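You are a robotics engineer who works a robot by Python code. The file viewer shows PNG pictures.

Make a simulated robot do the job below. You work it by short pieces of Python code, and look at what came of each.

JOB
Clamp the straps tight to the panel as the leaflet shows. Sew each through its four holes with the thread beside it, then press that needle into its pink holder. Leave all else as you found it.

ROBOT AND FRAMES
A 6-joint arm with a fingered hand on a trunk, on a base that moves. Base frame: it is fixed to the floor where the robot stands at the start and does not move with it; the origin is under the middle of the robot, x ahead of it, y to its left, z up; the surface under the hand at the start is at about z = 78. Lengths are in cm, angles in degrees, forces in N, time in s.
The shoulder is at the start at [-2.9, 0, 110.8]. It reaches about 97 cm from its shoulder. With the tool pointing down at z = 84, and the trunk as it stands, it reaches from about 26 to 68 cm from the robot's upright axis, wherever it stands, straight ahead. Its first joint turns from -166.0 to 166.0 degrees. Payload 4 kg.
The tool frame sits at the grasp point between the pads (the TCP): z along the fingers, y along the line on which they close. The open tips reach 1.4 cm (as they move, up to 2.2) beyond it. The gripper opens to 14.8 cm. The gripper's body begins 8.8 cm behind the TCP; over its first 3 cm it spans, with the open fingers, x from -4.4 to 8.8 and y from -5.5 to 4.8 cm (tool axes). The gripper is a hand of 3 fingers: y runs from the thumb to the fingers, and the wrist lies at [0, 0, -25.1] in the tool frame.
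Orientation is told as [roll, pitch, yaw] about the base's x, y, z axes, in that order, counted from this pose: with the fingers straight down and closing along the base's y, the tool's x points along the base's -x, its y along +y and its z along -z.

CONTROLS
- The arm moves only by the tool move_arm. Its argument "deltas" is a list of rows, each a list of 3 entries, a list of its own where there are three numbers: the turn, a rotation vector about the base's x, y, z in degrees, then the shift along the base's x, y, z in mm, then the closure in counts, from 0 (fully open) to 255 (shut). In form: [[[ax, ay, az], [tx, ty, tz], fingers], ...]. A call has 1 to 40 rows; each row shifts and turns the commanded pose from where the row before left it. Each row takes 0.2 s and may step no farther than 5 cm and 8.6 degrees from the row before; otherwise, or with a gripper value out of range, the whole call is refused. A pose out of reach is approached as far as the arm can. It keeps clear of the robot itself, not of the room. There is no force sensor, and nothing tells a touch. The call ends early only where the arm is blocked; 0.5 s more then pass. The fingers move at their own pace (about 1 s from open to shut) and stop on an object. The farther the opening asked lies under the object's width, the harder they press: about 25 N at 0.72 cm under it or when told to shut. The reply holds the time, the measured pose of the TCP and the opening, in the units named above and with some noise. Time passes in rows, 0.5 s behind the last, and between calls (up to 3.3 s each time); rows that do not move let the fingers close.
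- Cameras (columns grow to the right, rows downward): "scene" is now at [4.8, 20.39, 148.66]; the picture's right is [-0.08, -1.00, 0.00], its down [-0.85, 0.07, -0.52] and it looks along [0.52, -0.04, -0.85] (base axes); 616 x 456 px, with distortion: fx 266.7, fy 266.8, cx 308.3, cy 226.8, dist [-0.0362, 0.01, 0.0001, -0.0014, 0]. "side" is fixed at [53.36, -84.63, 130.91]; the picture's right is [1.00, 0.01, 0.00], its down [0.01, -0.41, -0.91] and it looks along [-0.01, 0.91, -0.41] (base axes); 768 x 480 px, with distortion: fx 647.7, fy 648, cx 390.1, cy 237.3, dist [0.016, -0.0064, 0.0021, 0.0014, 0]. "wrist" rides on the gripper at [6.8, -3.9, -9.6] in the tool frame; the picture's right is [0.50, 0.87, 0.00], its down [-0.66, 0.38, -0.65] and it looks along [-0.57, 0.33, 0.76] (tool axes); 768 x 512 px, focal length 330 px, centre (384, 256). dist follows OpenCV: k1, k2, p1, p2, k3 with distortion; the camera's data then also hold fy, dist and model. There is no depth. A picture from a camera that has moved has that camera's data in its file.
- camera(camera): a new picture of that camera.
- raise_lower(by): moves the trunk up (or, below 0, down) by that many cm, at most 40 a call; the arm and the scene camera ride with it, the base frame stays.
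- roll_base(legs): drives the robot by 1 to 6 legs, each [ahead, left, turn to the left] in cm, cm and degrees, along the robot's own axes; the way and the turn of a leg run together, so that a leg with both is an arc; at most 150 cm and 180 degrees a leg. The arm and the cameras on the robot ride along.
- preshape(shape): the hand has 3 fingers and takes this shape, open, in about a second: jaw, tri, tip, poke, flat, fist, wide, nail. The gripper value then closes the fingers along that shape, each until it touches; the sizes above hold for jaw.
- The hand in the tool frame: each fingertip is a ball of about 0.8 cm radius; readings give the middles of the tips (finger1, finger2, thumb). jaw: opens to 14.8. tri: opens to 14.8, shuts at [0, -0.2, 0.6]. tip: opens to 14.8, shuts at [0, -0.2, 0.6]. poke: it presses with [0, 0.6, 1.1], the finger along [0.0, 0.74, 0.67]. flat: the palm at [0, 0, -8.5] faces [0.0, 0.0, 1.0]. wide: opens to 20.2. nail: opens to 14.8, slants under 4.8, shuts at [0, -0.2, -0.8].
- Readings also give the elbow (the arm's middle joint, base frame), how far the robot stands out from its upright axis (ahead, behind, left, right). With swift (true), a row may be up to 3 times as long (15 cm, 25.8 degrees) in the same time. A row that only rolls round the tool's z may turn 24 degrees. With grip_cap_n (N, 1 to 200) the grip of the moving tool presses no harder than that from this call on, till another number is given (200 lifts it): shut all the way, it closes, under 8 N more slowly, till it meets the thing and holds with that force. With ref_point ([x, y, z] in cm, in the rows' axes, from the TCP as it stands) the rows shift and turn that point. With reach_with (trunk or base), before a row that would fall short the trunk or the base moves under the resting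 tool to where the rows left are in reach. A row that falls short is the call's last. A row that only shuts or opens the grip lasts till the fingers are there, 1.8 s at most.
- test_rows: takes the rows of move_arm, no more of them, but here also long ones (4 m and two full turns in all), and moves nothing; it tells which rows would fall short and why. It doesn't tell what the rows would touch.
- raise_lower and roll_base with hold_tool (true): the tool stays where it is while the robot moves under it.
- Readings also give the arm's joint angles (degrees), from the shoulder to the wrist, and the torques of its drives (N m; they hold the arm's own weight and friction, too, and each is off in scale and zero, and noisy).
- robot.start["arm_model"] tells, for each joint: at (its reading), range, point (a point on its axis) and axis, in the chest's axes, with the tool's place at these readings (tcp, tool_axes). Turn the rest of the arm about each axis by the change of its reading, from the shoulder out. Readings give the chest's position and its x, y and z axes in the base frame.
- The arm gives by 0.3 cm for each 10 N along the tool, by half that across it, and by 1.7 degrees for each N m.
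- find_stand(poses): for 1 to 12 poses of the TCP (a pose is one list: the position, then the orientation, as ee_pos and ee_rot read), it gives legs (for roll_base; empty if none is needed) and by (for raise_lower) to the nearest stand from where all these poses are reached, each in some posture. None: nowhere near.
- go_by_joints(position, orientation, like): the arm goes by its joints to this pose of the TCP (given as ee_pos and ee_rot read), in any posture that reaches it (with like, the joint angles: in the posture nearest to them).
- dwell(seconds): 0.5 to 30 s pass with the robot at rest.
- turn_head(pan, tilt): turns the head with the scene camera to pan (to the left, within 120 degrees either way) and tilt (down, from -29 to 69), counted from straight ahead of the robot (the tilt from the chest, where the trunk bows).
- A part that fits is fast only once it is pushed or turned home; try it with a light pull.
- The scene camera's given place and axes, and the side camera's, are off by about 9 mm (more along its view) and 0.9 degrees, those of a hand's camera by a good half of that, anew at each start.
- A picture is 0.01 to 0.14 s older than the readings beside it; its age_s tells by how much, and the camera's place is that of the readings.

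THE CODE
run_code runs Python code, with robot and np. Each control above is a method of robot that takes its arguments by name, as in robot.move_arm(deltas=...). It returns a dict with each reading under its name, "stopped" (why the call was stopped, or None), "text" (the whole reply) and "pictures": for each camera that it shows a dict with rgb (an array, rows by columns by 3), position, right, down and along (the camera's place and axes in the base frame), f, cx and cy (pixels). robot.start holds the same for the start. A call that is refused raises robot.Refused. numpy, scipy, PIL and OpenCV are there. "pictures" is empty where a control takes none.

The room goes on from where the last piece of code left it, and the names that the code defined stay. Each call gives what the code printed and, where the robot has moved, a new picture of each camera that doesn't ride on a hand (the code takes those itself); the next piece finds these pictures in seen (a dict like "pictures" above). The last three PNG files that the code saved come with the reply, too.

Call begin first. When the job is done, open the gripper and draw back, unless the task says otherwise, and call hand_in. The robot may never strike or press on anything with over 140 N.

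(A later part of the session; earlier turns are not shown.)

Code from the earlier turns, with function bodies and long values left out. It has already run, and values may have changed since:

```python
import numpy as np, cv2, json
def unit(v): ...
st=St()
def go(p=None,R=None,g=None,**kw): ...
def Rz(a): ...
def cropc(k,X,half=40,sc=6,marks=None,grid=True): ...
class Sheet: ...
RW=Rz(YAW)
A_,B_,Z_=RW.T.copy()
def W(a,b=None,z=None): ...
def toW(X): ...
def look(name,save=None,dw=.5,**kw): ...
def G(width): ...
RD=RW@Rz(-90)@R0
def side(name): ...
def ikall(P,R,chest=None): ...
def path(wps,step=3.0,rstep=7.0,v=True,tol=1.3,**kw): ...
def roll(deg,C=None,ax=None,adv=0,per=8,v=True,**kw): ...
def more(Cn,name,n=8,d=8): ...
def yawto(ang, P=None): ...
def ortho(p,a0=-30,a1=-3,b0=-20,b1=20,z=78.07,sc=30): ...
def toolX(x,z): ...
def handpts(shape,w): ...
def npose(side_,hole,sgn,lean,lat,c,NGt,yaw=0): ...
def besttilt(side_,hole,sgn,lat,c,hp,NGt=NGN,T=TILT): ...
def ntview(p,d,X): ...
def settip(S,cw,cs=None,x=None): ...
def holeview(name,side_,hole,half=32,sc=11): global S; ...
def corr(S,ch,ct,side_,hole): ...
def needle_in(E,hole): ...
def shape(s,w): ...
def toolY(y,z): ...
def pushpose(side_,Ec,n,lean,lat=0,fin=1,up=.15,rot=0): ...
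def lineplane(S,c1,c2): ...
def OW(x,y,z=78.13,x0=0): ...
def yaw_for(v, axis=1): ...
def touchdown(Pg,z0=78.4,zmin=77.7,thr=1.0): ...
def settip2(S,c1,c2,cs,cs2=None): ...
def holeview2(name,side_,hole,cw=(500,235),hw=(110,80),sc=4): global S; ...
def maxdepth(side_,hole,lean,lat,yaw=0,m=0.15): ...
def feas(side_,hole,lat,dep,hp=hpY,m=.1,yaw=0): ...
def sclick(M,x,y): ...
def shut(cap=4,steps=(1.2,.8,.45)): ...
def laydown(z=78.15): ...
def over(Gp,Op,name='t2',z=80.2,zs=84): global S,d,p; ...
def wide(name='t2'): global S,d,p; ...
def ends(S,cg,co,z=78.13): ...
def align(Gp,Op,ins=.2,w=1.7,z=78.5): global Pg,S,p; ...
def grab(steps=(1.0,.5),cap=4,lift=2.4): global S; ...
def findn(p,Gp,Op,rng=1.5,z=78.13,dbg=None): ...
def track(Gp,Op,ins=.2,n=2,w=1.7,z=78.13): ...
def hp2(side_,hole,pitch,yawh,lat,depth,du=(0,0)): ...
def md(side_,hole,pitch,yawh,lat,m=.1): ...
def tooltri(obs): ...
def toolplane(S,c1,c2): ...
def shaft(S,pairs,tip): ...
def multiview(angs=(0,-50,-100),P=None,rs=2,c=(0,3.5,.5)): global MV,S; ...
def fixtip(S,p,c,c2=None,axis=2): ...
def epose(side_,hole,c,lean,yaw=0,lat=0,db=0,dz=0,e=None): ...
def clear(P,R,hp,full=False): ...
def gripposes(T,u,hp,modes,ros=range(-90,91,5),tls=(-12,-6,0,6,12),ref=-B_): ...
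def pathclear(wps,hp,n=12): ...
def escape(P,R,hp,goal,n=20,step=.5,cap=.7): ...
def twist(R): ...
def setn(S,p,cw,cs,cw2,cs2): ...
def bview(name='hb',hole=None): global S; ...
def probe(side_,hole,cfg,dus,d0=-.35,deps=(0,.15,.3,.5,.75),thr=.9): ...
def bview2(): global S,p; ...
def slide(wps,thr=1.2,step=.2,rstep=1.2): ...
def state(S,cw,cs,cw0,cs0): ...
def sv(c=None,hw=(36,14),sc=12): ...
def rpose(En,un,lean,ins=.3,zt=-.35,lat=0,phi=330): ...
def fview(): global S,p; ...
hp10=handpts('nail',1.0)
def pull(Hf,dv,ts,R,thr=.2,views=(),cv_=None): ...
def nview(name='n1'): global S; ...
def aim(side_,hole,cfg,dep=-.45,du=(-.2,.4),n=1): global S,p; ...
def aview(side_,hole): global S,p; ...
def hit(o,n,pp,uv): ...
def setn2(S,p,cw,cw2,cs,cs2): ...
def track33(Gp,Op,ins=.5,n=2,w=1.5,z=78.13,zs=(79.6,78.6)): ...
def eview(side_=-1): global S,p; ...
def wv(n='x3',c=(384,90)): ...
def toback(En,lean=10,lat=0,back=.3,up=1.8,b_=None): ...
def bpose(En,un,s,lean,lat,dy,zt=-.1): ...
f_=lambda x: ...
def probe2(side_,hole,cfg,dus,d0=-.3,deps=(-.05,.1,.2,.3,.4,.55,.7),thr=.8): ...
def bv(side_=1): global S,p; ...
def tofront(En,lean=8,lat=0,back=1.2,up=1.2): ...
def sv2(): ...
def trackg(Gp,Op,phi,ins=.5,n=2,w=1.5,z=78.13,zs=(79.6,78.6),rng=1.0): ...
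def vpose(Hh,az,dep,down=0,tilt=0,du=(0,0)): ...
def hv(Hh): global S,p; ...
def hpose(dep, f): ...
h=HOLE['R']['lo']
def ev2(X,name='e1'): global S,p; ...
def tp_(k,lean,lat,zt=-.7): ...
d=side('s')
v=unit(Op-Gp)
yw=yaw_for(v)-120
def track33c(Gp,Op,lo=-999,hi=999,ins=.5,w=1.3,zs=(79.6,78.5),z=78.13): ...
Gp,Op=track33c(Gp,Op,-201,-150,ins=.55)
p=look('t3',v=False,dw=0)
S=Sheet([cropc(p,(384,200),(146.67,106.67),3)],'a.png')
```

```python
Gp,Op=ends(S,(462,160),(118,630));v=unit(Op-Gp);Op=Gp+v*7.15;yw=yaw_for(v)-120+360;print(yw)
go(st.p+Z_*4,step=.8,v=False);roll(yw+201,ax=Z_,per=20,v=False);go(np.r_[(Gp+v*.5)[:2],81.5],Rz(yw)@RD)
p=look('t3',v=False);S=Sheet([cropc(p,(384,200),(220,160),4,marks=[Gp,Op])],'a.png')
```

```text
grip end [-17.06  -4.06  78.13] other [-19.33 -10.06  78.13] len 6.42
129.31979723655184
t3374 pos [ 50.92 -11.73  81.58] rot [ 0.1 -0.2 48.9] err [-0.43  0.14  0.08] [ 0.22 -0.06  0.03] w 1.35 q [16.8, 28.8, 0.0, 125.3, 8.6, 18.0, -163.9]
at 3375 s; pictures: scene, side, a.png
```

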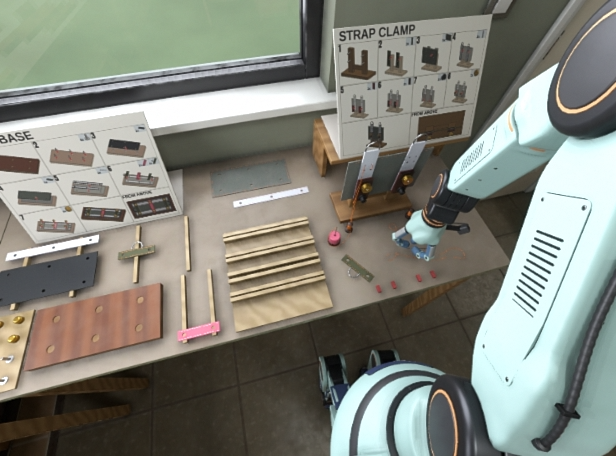

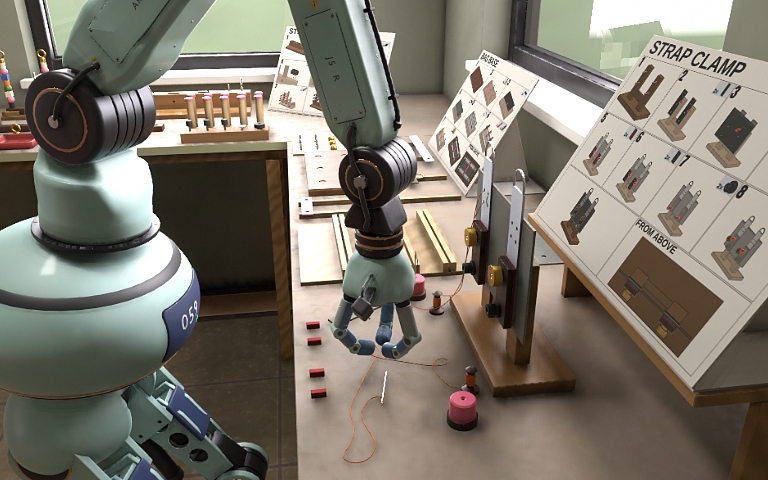

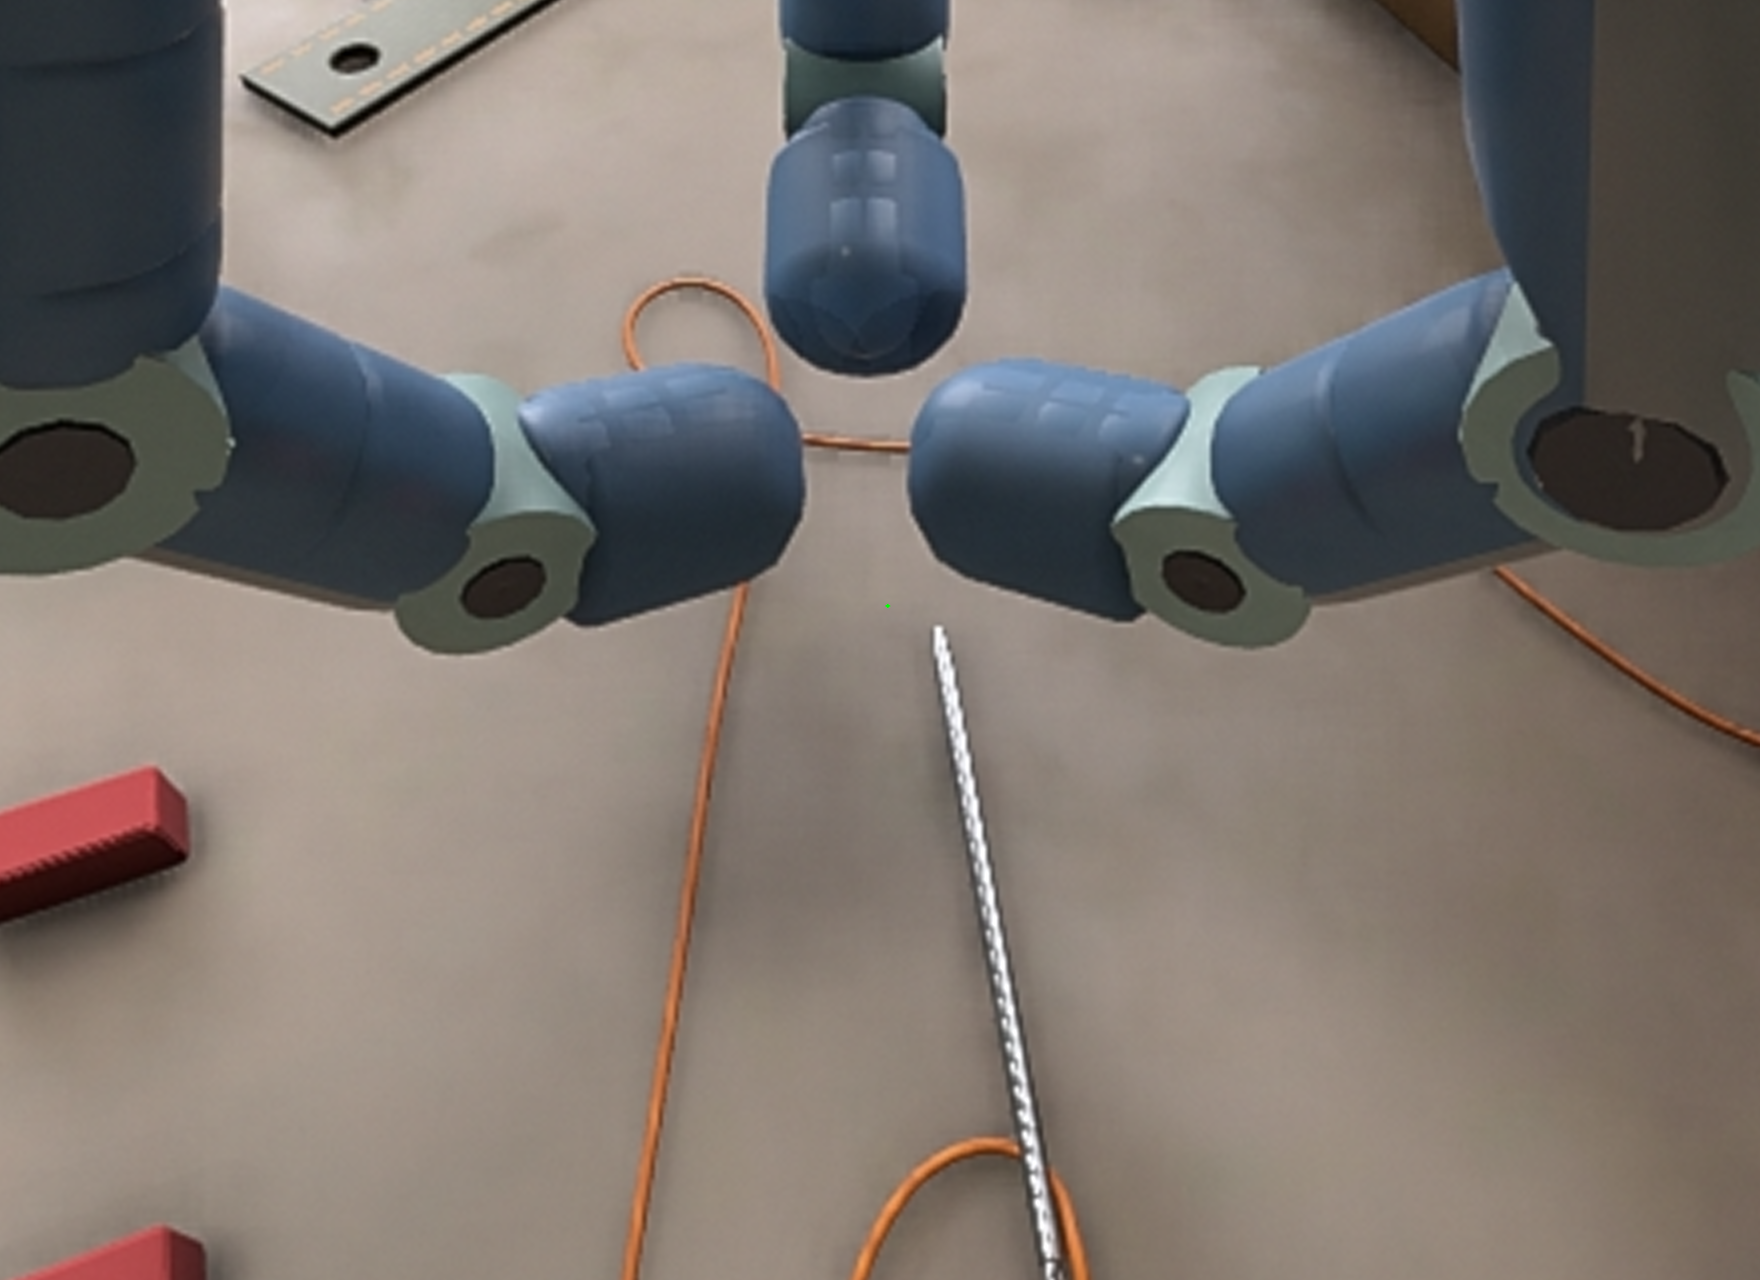

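```python
Gp,Op=ends(S,(938,626),(1052,1275));v=unit(Op-Gp);Op=Gp+v*7.15
Gp,Op=track33c(Gp,Op,80,134,ins=.55,zs=(79.5,78.6,78.2));print(toW(Gp),toW(Op),yaw_for(unit(Op-Gp))-120)
go(np.r_[st.p[:2],77.58],step=.4,v=False);p1=look('t3',v=False,dw=0)
shut(5,());p2=look('t4',v=False,dw=0)
go(st.p+Z_*3,step=.6,v=False);p3=look('t5',v=False);d=side('t5s');print(st.last['fingertips'])
S=Sheet([cropc(p1,(384,200),(146.67,106.67),3),cropc(p2,(384,200),(293.34,213.34),1.5),cropc(p3,(384,200),(293.34,213.34),1.5),cropc(d,st.p-B_*3,(55,40),8)],'a.png',2)
```

```text
grip end [-16.61  -4.54  78.13] other [-18.16 -10.82  78.13] len 6.48
findn score 31 dt 0.37 0.40
findn score 31 dt -0.13 -0.20
findn score 28 dt -0.00 -0.00
[-16.38  -4.59  78.13] [-18.13 -11.53  78.13] -224.17445631008476
0.0 [[0.75, 0.39, -0.81], [-0.71, 0.46, -0.81], [-0.04, -0.67, -0.79]]
[[0.75, 0.39, -0.81], [-0.66, 0.39, -0.85], [-0.04, -0.67, -0.79]]
at 3387 s; pictures: scene, side, a.png
```

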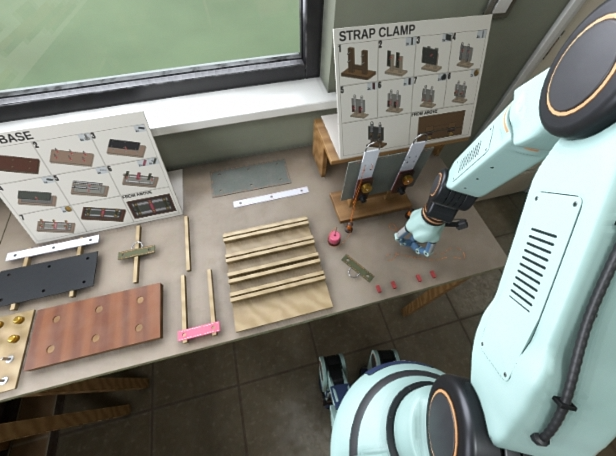

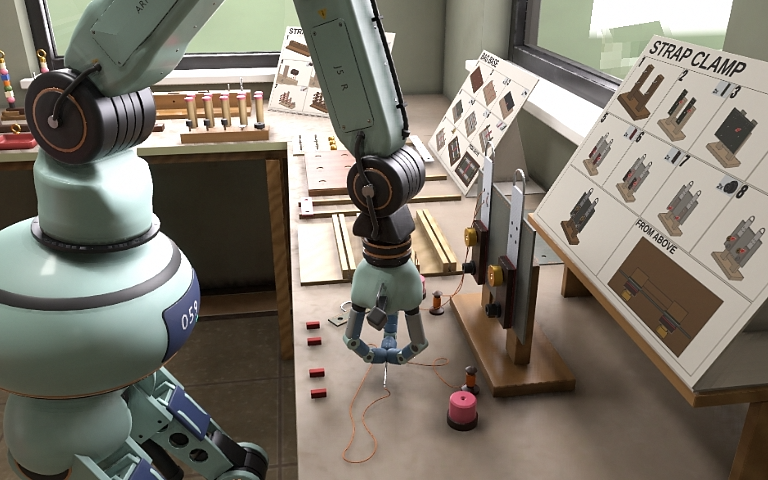

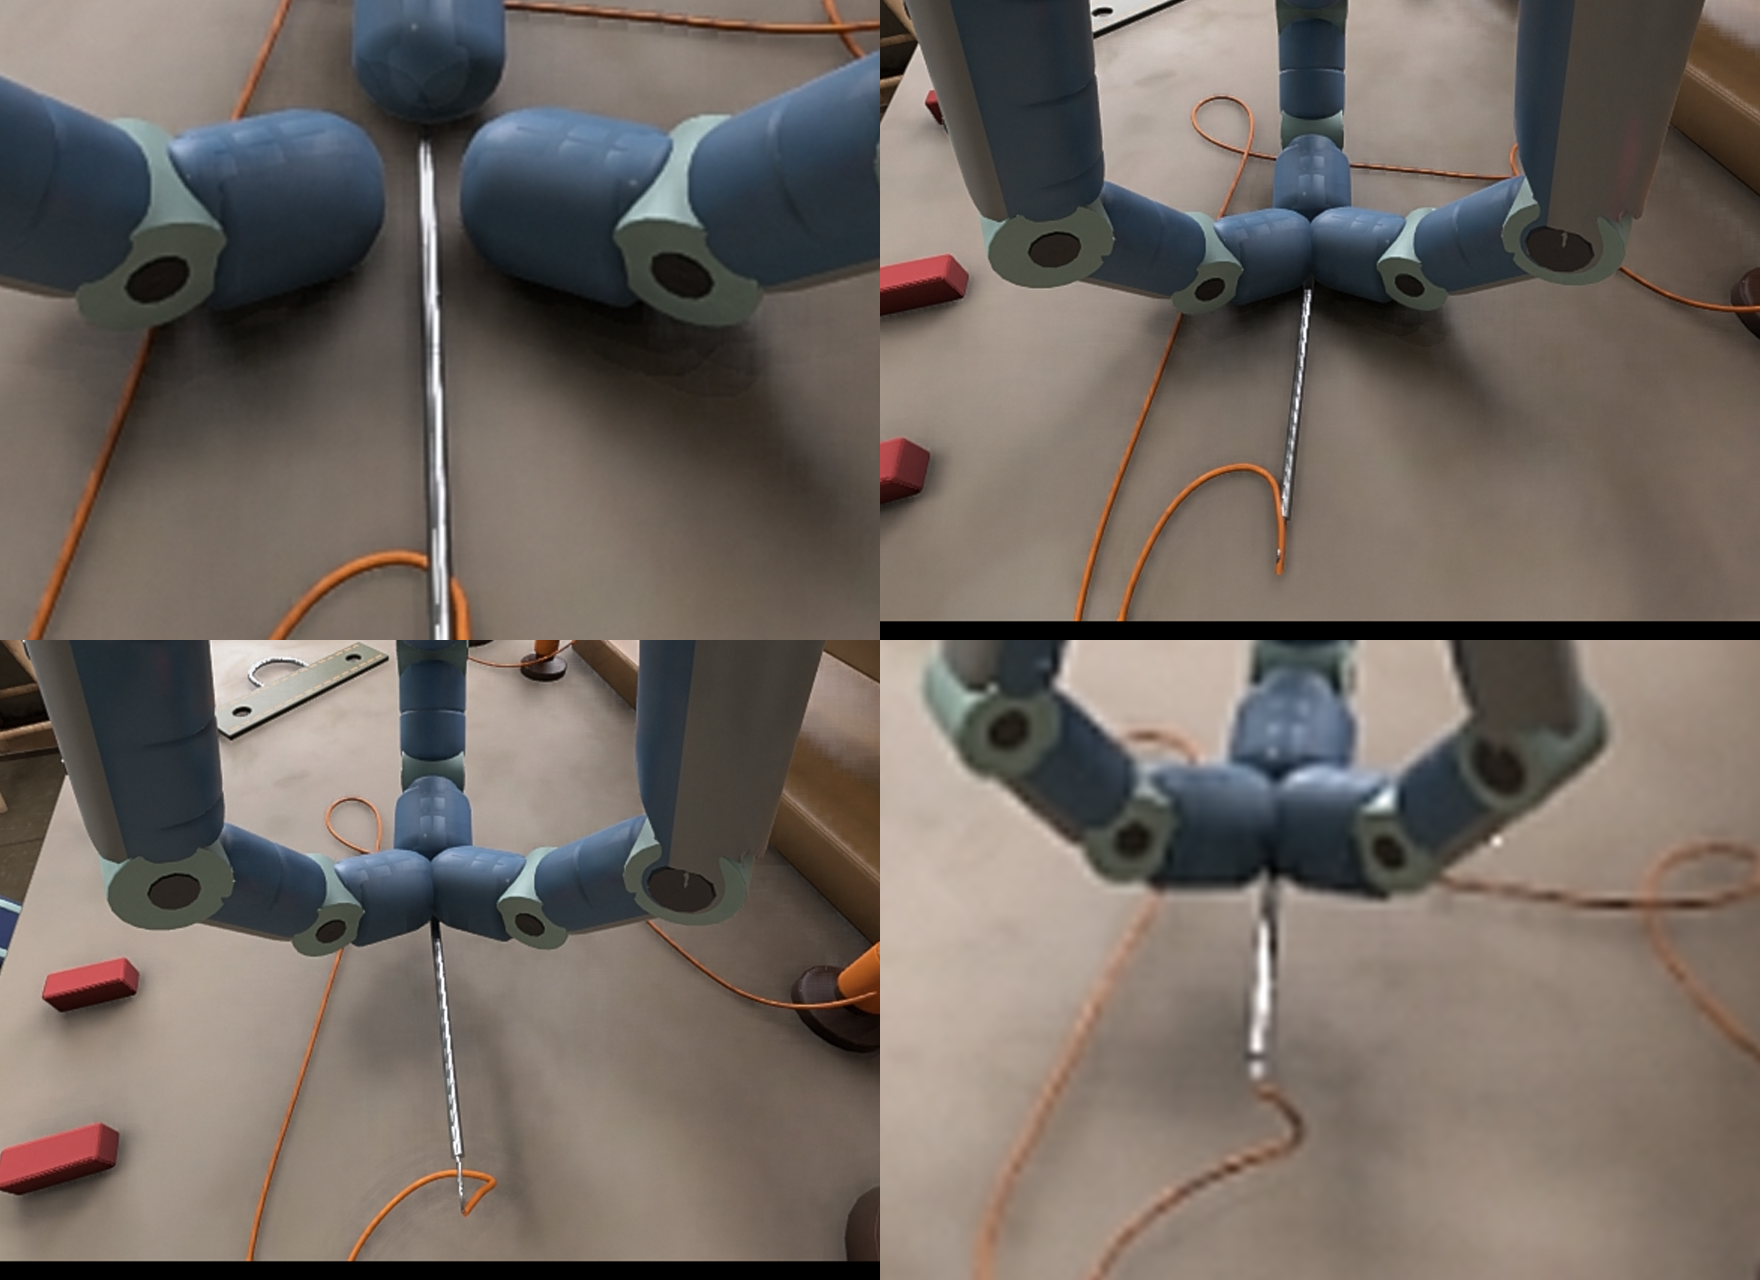

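```python
go(W(-17,-7,99),step=1.2,v=False);roll(-250,ax=Z_,per=7,v=False);go(W(-14,-6,98),Rz(-116)@RD,step=1.2)
p=look('n1');d=side('n1s')
Sheet([cropc(d,W(-10,-6,86),(110,110),4)],'b.png')
S=Sheet([cropc(p,(384,110),(146.67,106.67),3),cropc(d,st.p+A_*5,(27.5,20),16)],'a.png')
```

```text
t3399 pos [ 54.58 -12.33  98.15] rot [ -0.2   0.  164. ] err [-0.2   0.45  0.15] [ 0.19 -0.06  0.45] w 0.0 q [17.5, 11.3, 0.0, 115.2, 3.8, 45.4, 85.7] 
loc n 0 corr [0. 0. 0. 0. 0. 0.] tool W [-14.14  -5.66  98.13] vs cmd [-0.14  0.34  0.13] [ 0.13 -0.14  0.33]
at 3400 s; pictures: scene, side, b.png, a.png
```

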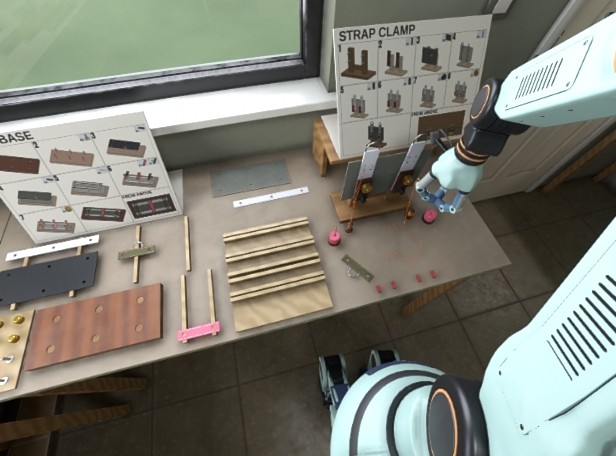

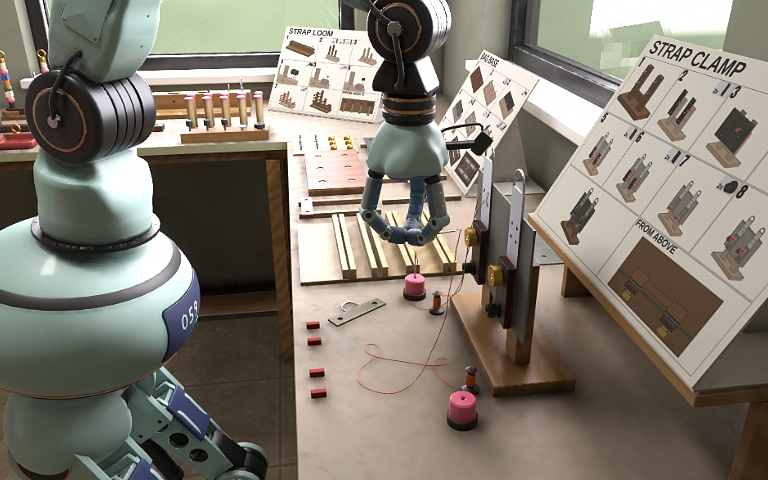

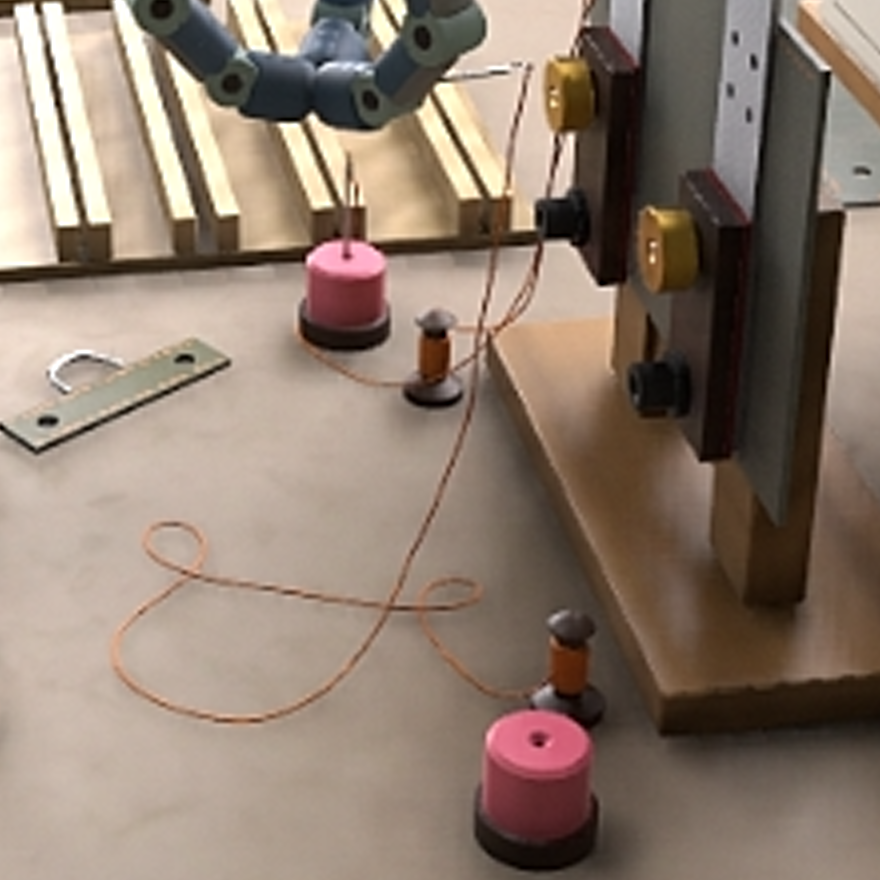

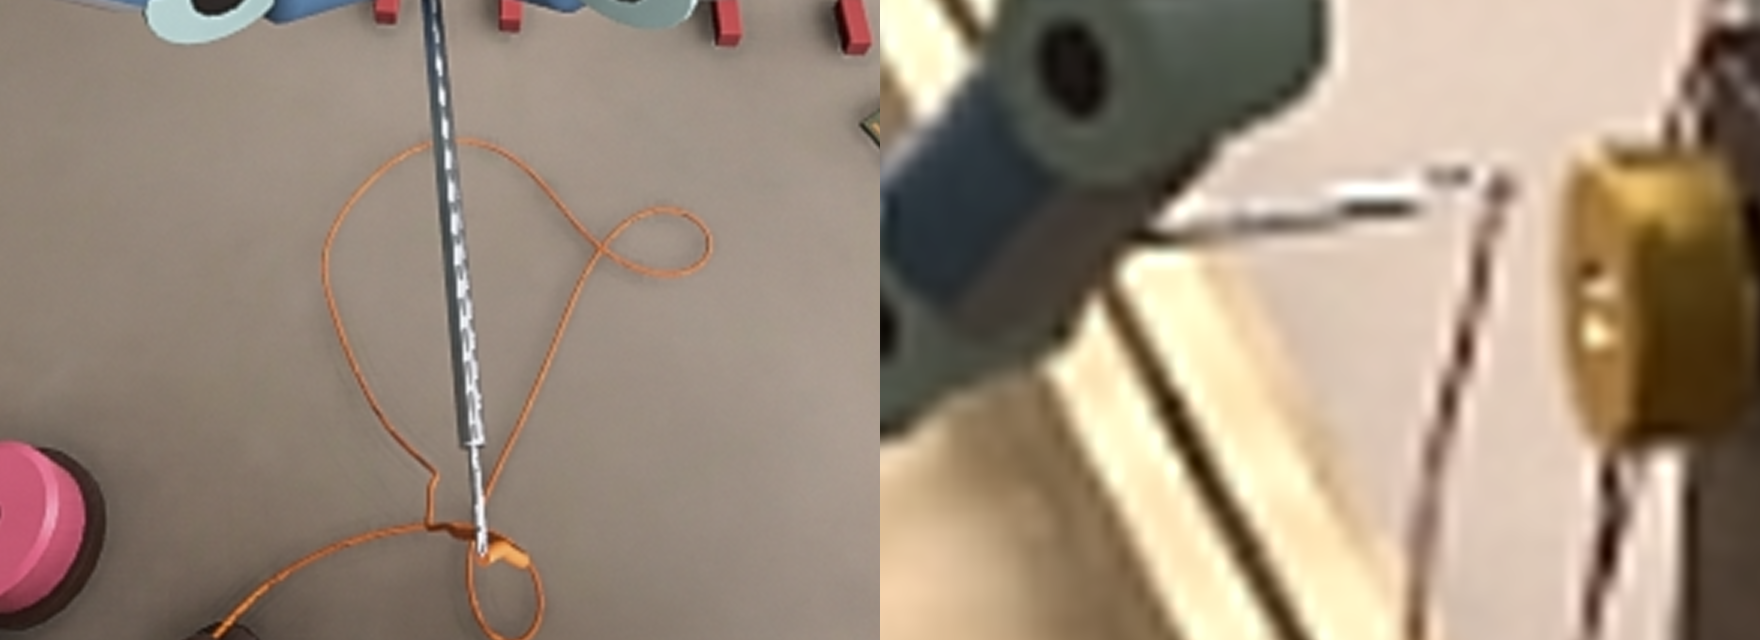

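```python
setn2(S,p,(483,560),(433,20),(1495,186),(1200,226))
cfg=(-10,0,-10)
wp=[hp2(-1,h,*cfg,-2.0),hp2(-1,h,*cfg,-1.0)];print(pathclear(wp,hp10))
path(wp,step=1,rstep=4,v=False);p=look('x',v=False);off=(p['TP']-p['cp'])@RW;print(off)
T=toW(p['TP']+p['TR']@st.nt);T0=toW(np.add(*(lambda q:(q[0],q[1]@st.nt))(hp2(-1,h,*cfg,-1))));du=tuple(-(T-T0)[1:]+[.1,.08]);print(du)
go(*hp2(-1,h,*cfg,-.3,du=du),step=.3,v=False);eview(-1)
```

```text
lead [ 5.86 -3.97 -0.27] [-7.14 -4.62 98.42] held [-0.03  0.09 -0.23] pitch up 0.3 dir -34.6
[np.float64(1.13), np.float64(0.57)]
[-0.11  0.27  0.17]
(np.float64(-0.1997446281606555), np.float64(-0.12706090872127446))
lead [-1.21 -6.74 97.24]
at 3403 s; pictures: scene, side, a.png
```

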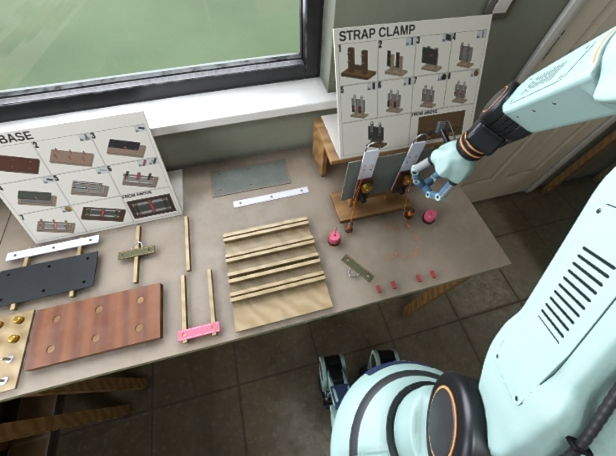

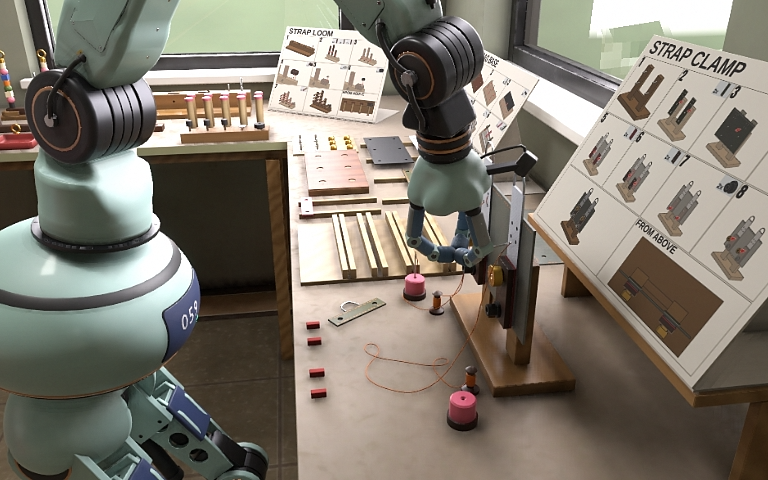

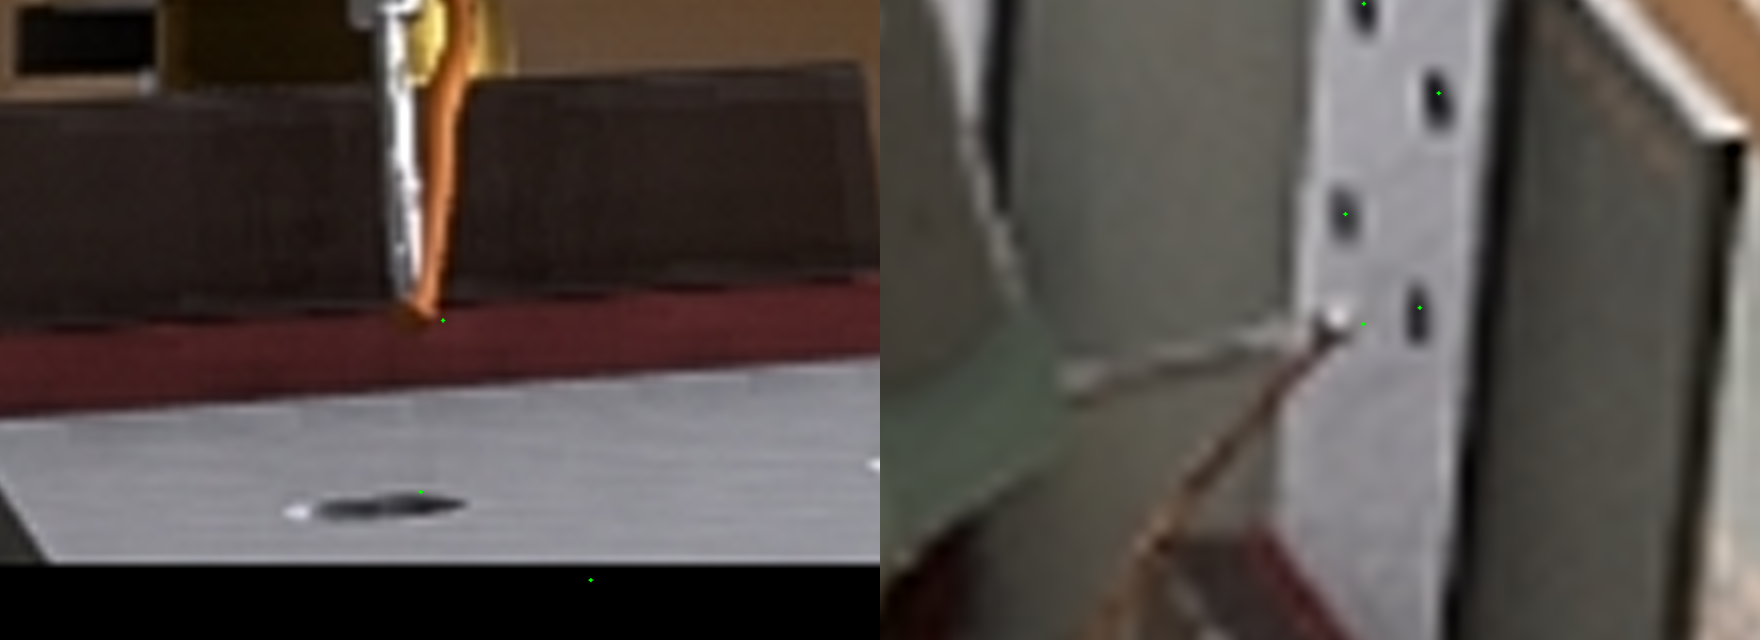

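```python
du=(du[0]-.17,du[1]+.02)
go(*hp2(-1,h,*cfg,.1,du=du),step=.15,v=False);eview(-1)
```

```text
lead [-0.8  -6.94 97.35]
at 3405 s; pictures: scene, side, a.png
```

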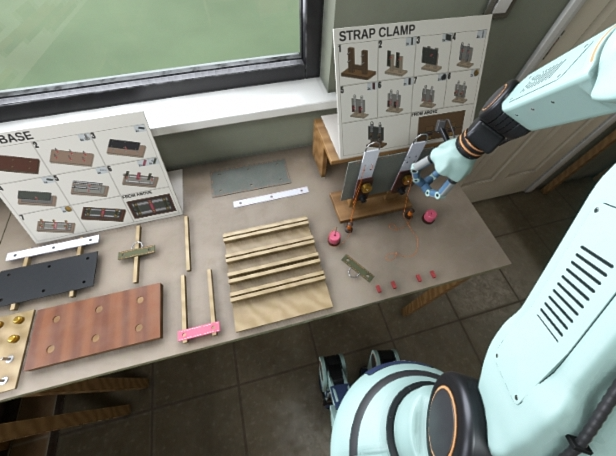

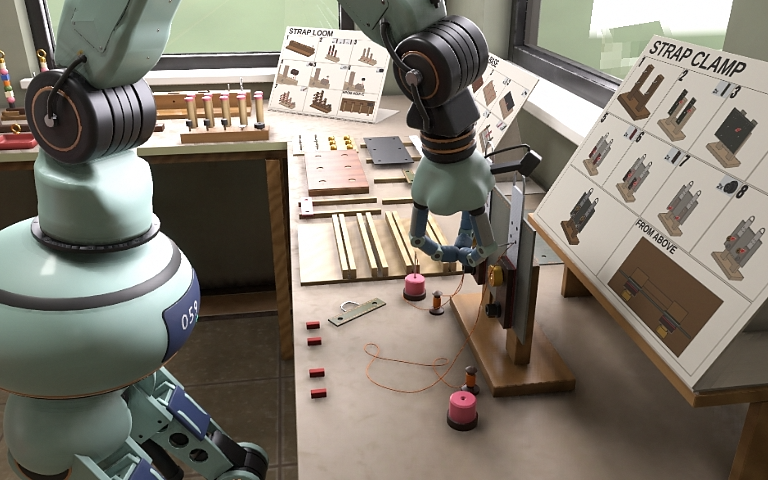

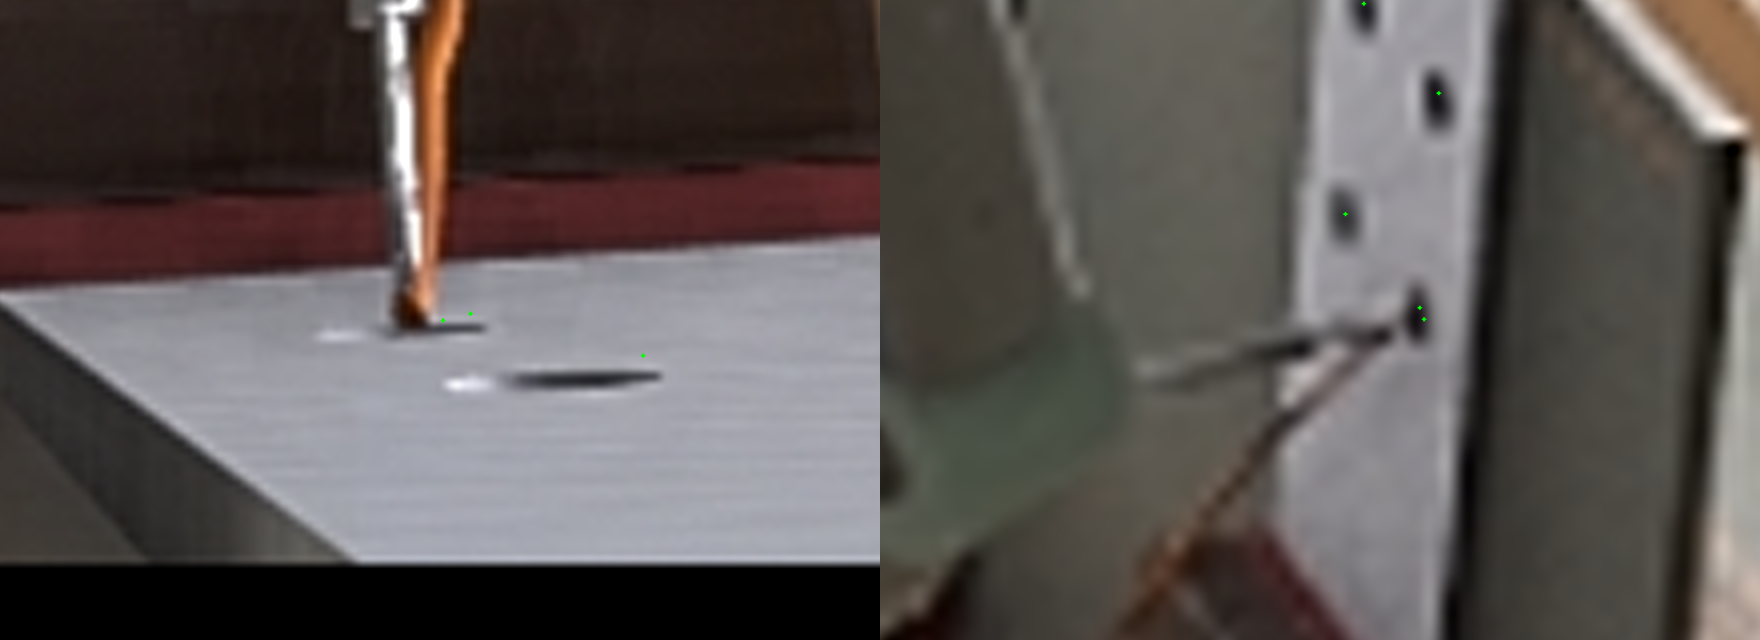

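```python
du=(du[0]-.02,du[1]+.02)
r_=probe2(-1,h,cfg,[du],d0=.1,deps=(.25,.35,.45,.6),thr=.9)
if r_ is not None:
    wp=[hp2(-1,h,-4,0,-10,.7,du),hp2(-1,h,-1,0,-9,1.0,du),hp2(-1,h,0,0,-7,1.8,du)];print(pathclear(wp,hp10))
    ok=slide(wp,thr=1.6);bv(-1)
else: eview(-1)
```

```text
du [-0.39 -0.09] depth 0.6 F [0.4, 0.4, 0.2, 0.1] [-0.5   0.26 -0.28 -0.27  0.02  0.03  0.04]
[np.float64(0.65), np.float64(0.83), np.float64(0.69)]
STOP force [0.3, 0.2, 0.4, -2.7] [-0.9  -1.2   0.19 -3.02  0.31 -0.68  0.06]
lead [-0.12 -6.92 97.48] 0 [[0.68, 0.29, -0.79], [-0.57, 0.26, -0.83], [-0.04, -0.67, -0.79]]
at 3413 s; pictures: scene, side, a.png
```

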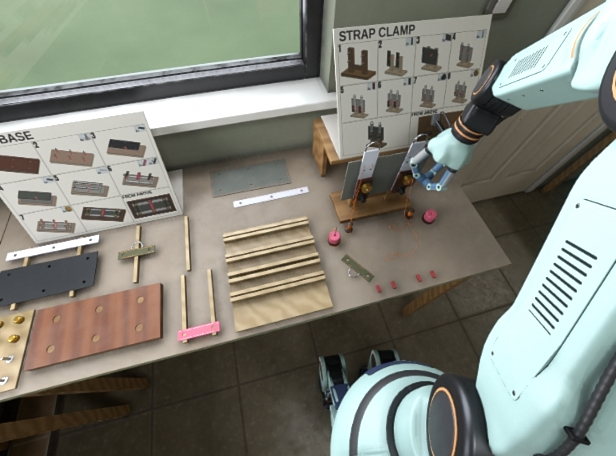

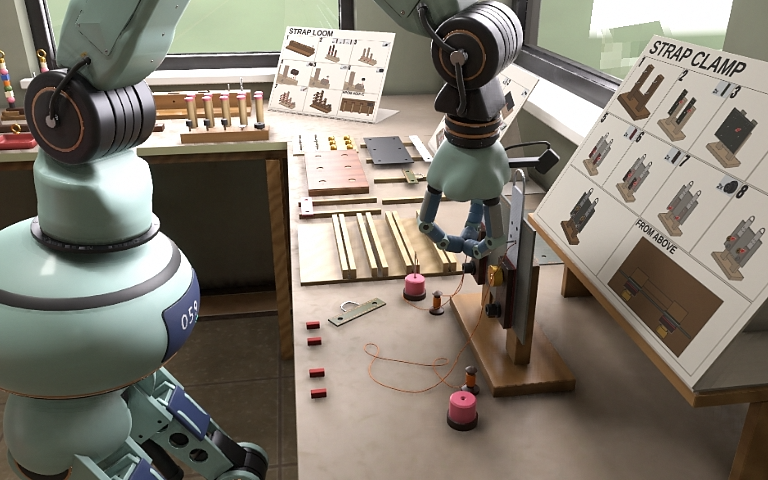

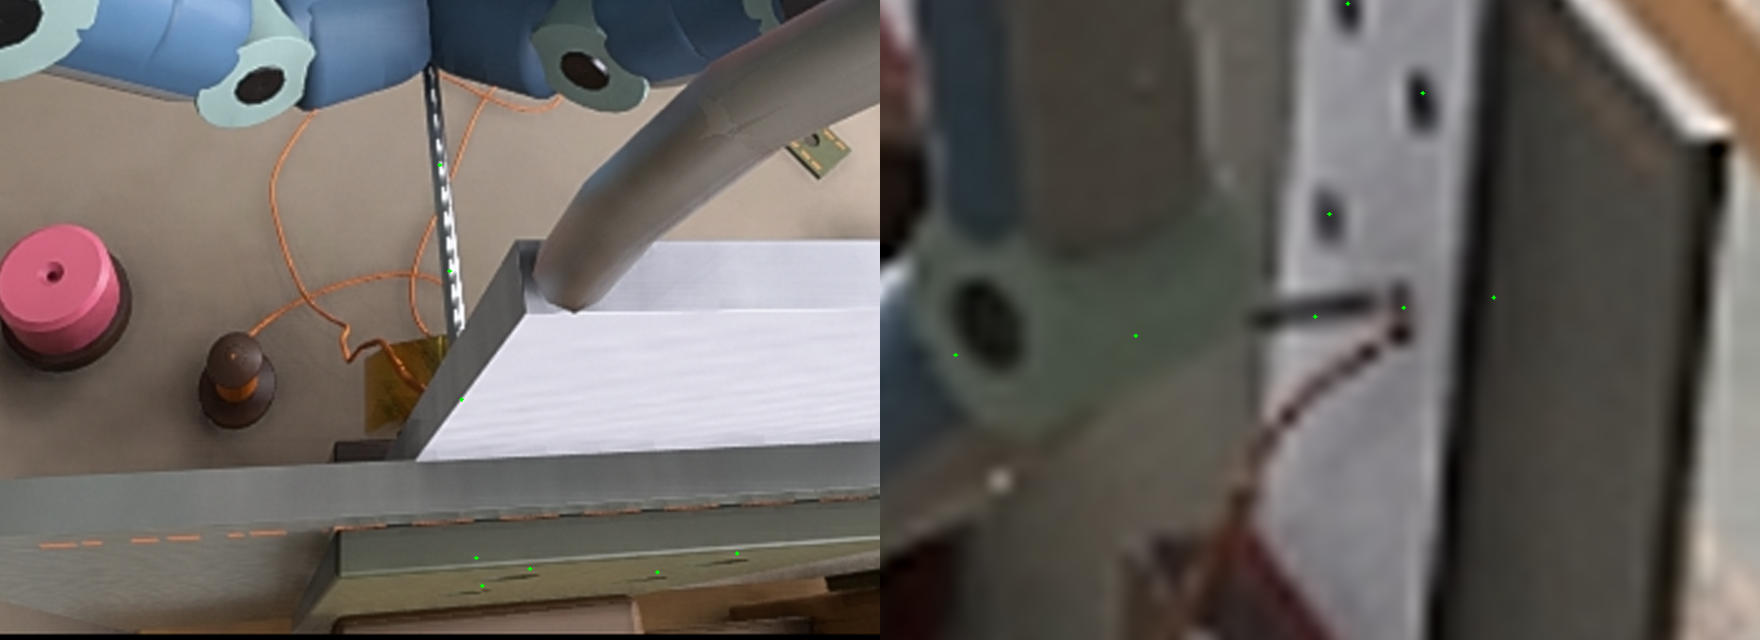

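```python
cfg=(-2,0,-9);du0=np.array(du)
r_=probe2(-1,h,cfg,[du0+x for x in ((0,-.13),(.08,-.13),(-.08,-.13),(.1,-.03),(0,-.22))],d0=.55,deps=(.7,.8,.9,1.0,1.15),thr=1.0);bv(-1)
```

```text
du [-0.39 -0.22] depth 0.8 F [0.2, 2.3] [-0.75 -0.57  0.07 -1.74  0.28 -0.55  0.04]
du [-0.31 -0.22] depth 0.7 F [1.4] [-0.27 -0.66  0.01 -0.65  0.14 -0.34  0.03]
du [-0.47 -0.22] depth 0.8 F [0.2, 2.0] [-1.12 -0.24  0.18 -1.69  0.16 -0.5   0.05]
du [-0.29 -0.12] depth 0.8 F [0.7, 2.1] [-1.02 -0.3  -0.08 -1.85  0.25 -0.51  0.06]
du [-0.39 -0.31] depth 0.8 F [0.1, 1.3] [-0.19  0.06 -0.02 -1.23  0.17 -0.3   0.04]
lead [-0.34 -6.92 97.35] 0 [[0.68, 0.29, -0.79], [-0.57, 0.26, -0.83], [-0.04, -0.67, -0.79]]
at 3428 s; pictures: scene, side, a.png
```

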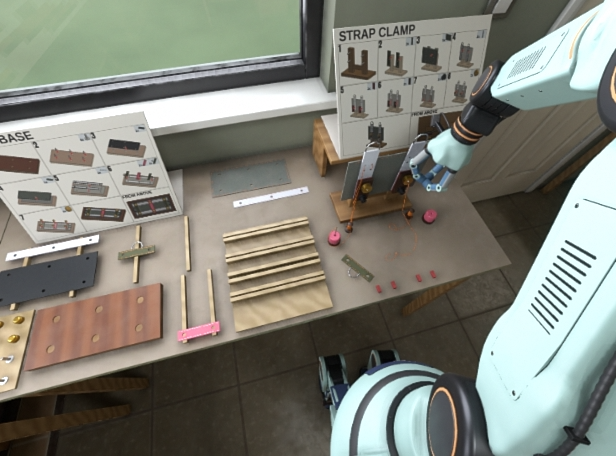

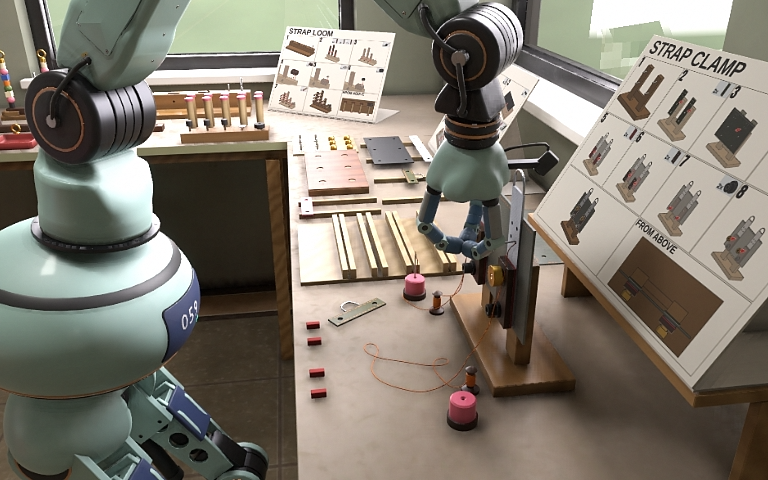

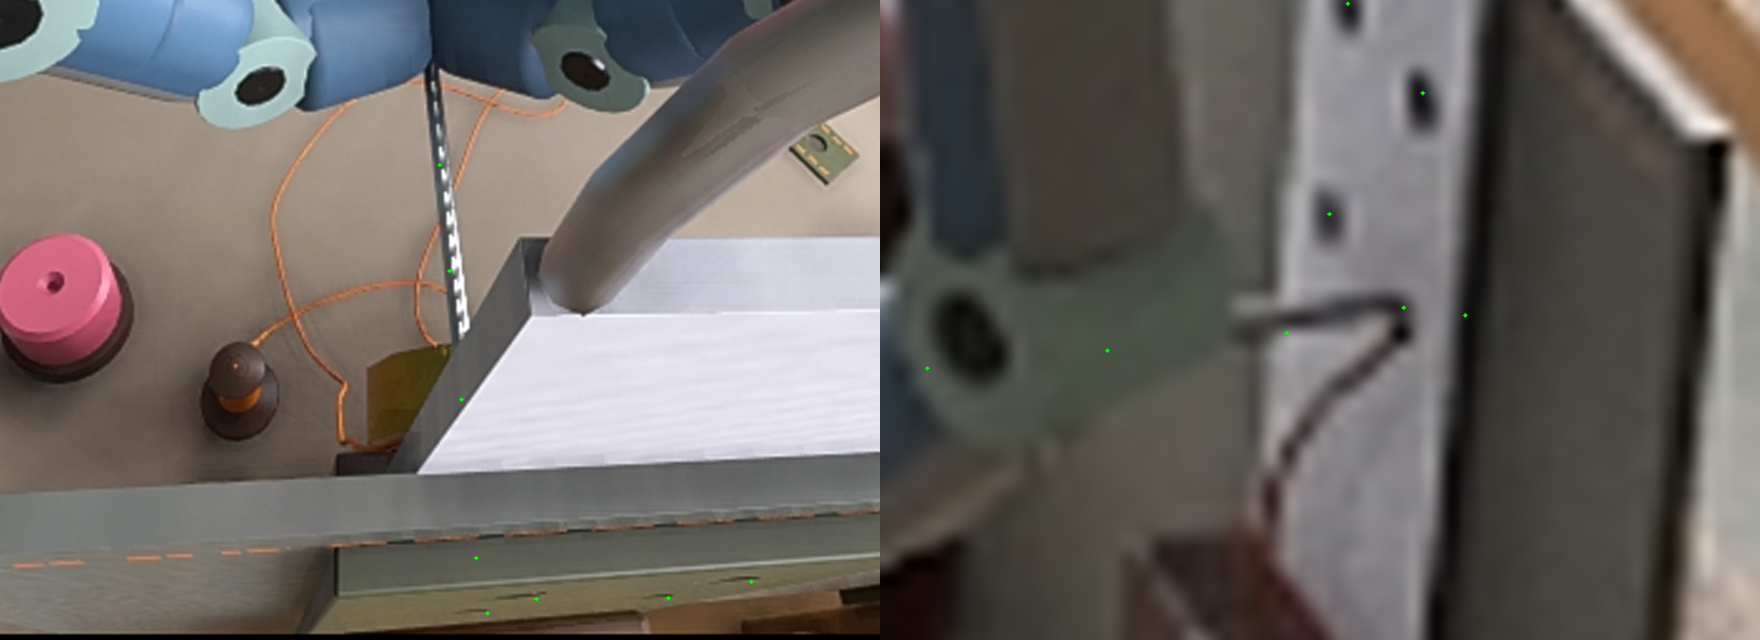

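```python
r_=probe2(-1,h,cfg,[du0+x for x in ((0,-.32),(-.1,-.32),(-.05,-.42),(-.18,-.22),(.08,-.38))],d0=.55,deps=(.7,.8,.9,1.0,1.15),thr=1.0);bv(-1)
```

```text
du [-0.39 -0.41] depth 0.8 F [0.6, 2.0] [-0.68 -0.04 -0.08 -2.05  0.26 -0.5   0.06]
du [-0.49 -0.41] depth 0.8 F [0.5, 2.0] [-1.   -0.27 -0.05 -1.59  0.2  -0.49  0.07]
du [-0.44 -0.51] depth 0.8 F [0.4, 2.0] [-0.69 -0.7   0.02 -1.89  0.17 -0.49  0.08]
du [-0.57 -0.31] depth 0.8 F [0.1, 1.8] [-0.34 -0.07  0.02 -1.59  0.27 -0.43 -0.04]
du [-0.31 -0.47] depth 0.8 F [0.2, 2.7] [-0.63 -0.87  0.16 -1.72  0.3  -0.66 -0.01]
lead [-0.32 -6.89 97.14] 0 [[0.68, 0.29, -0.79], [-0.44, 0.32, -0.8], [-0.04, -0.54, -0.76]]
at 3444 s; pictures: scene, side, a.png
```

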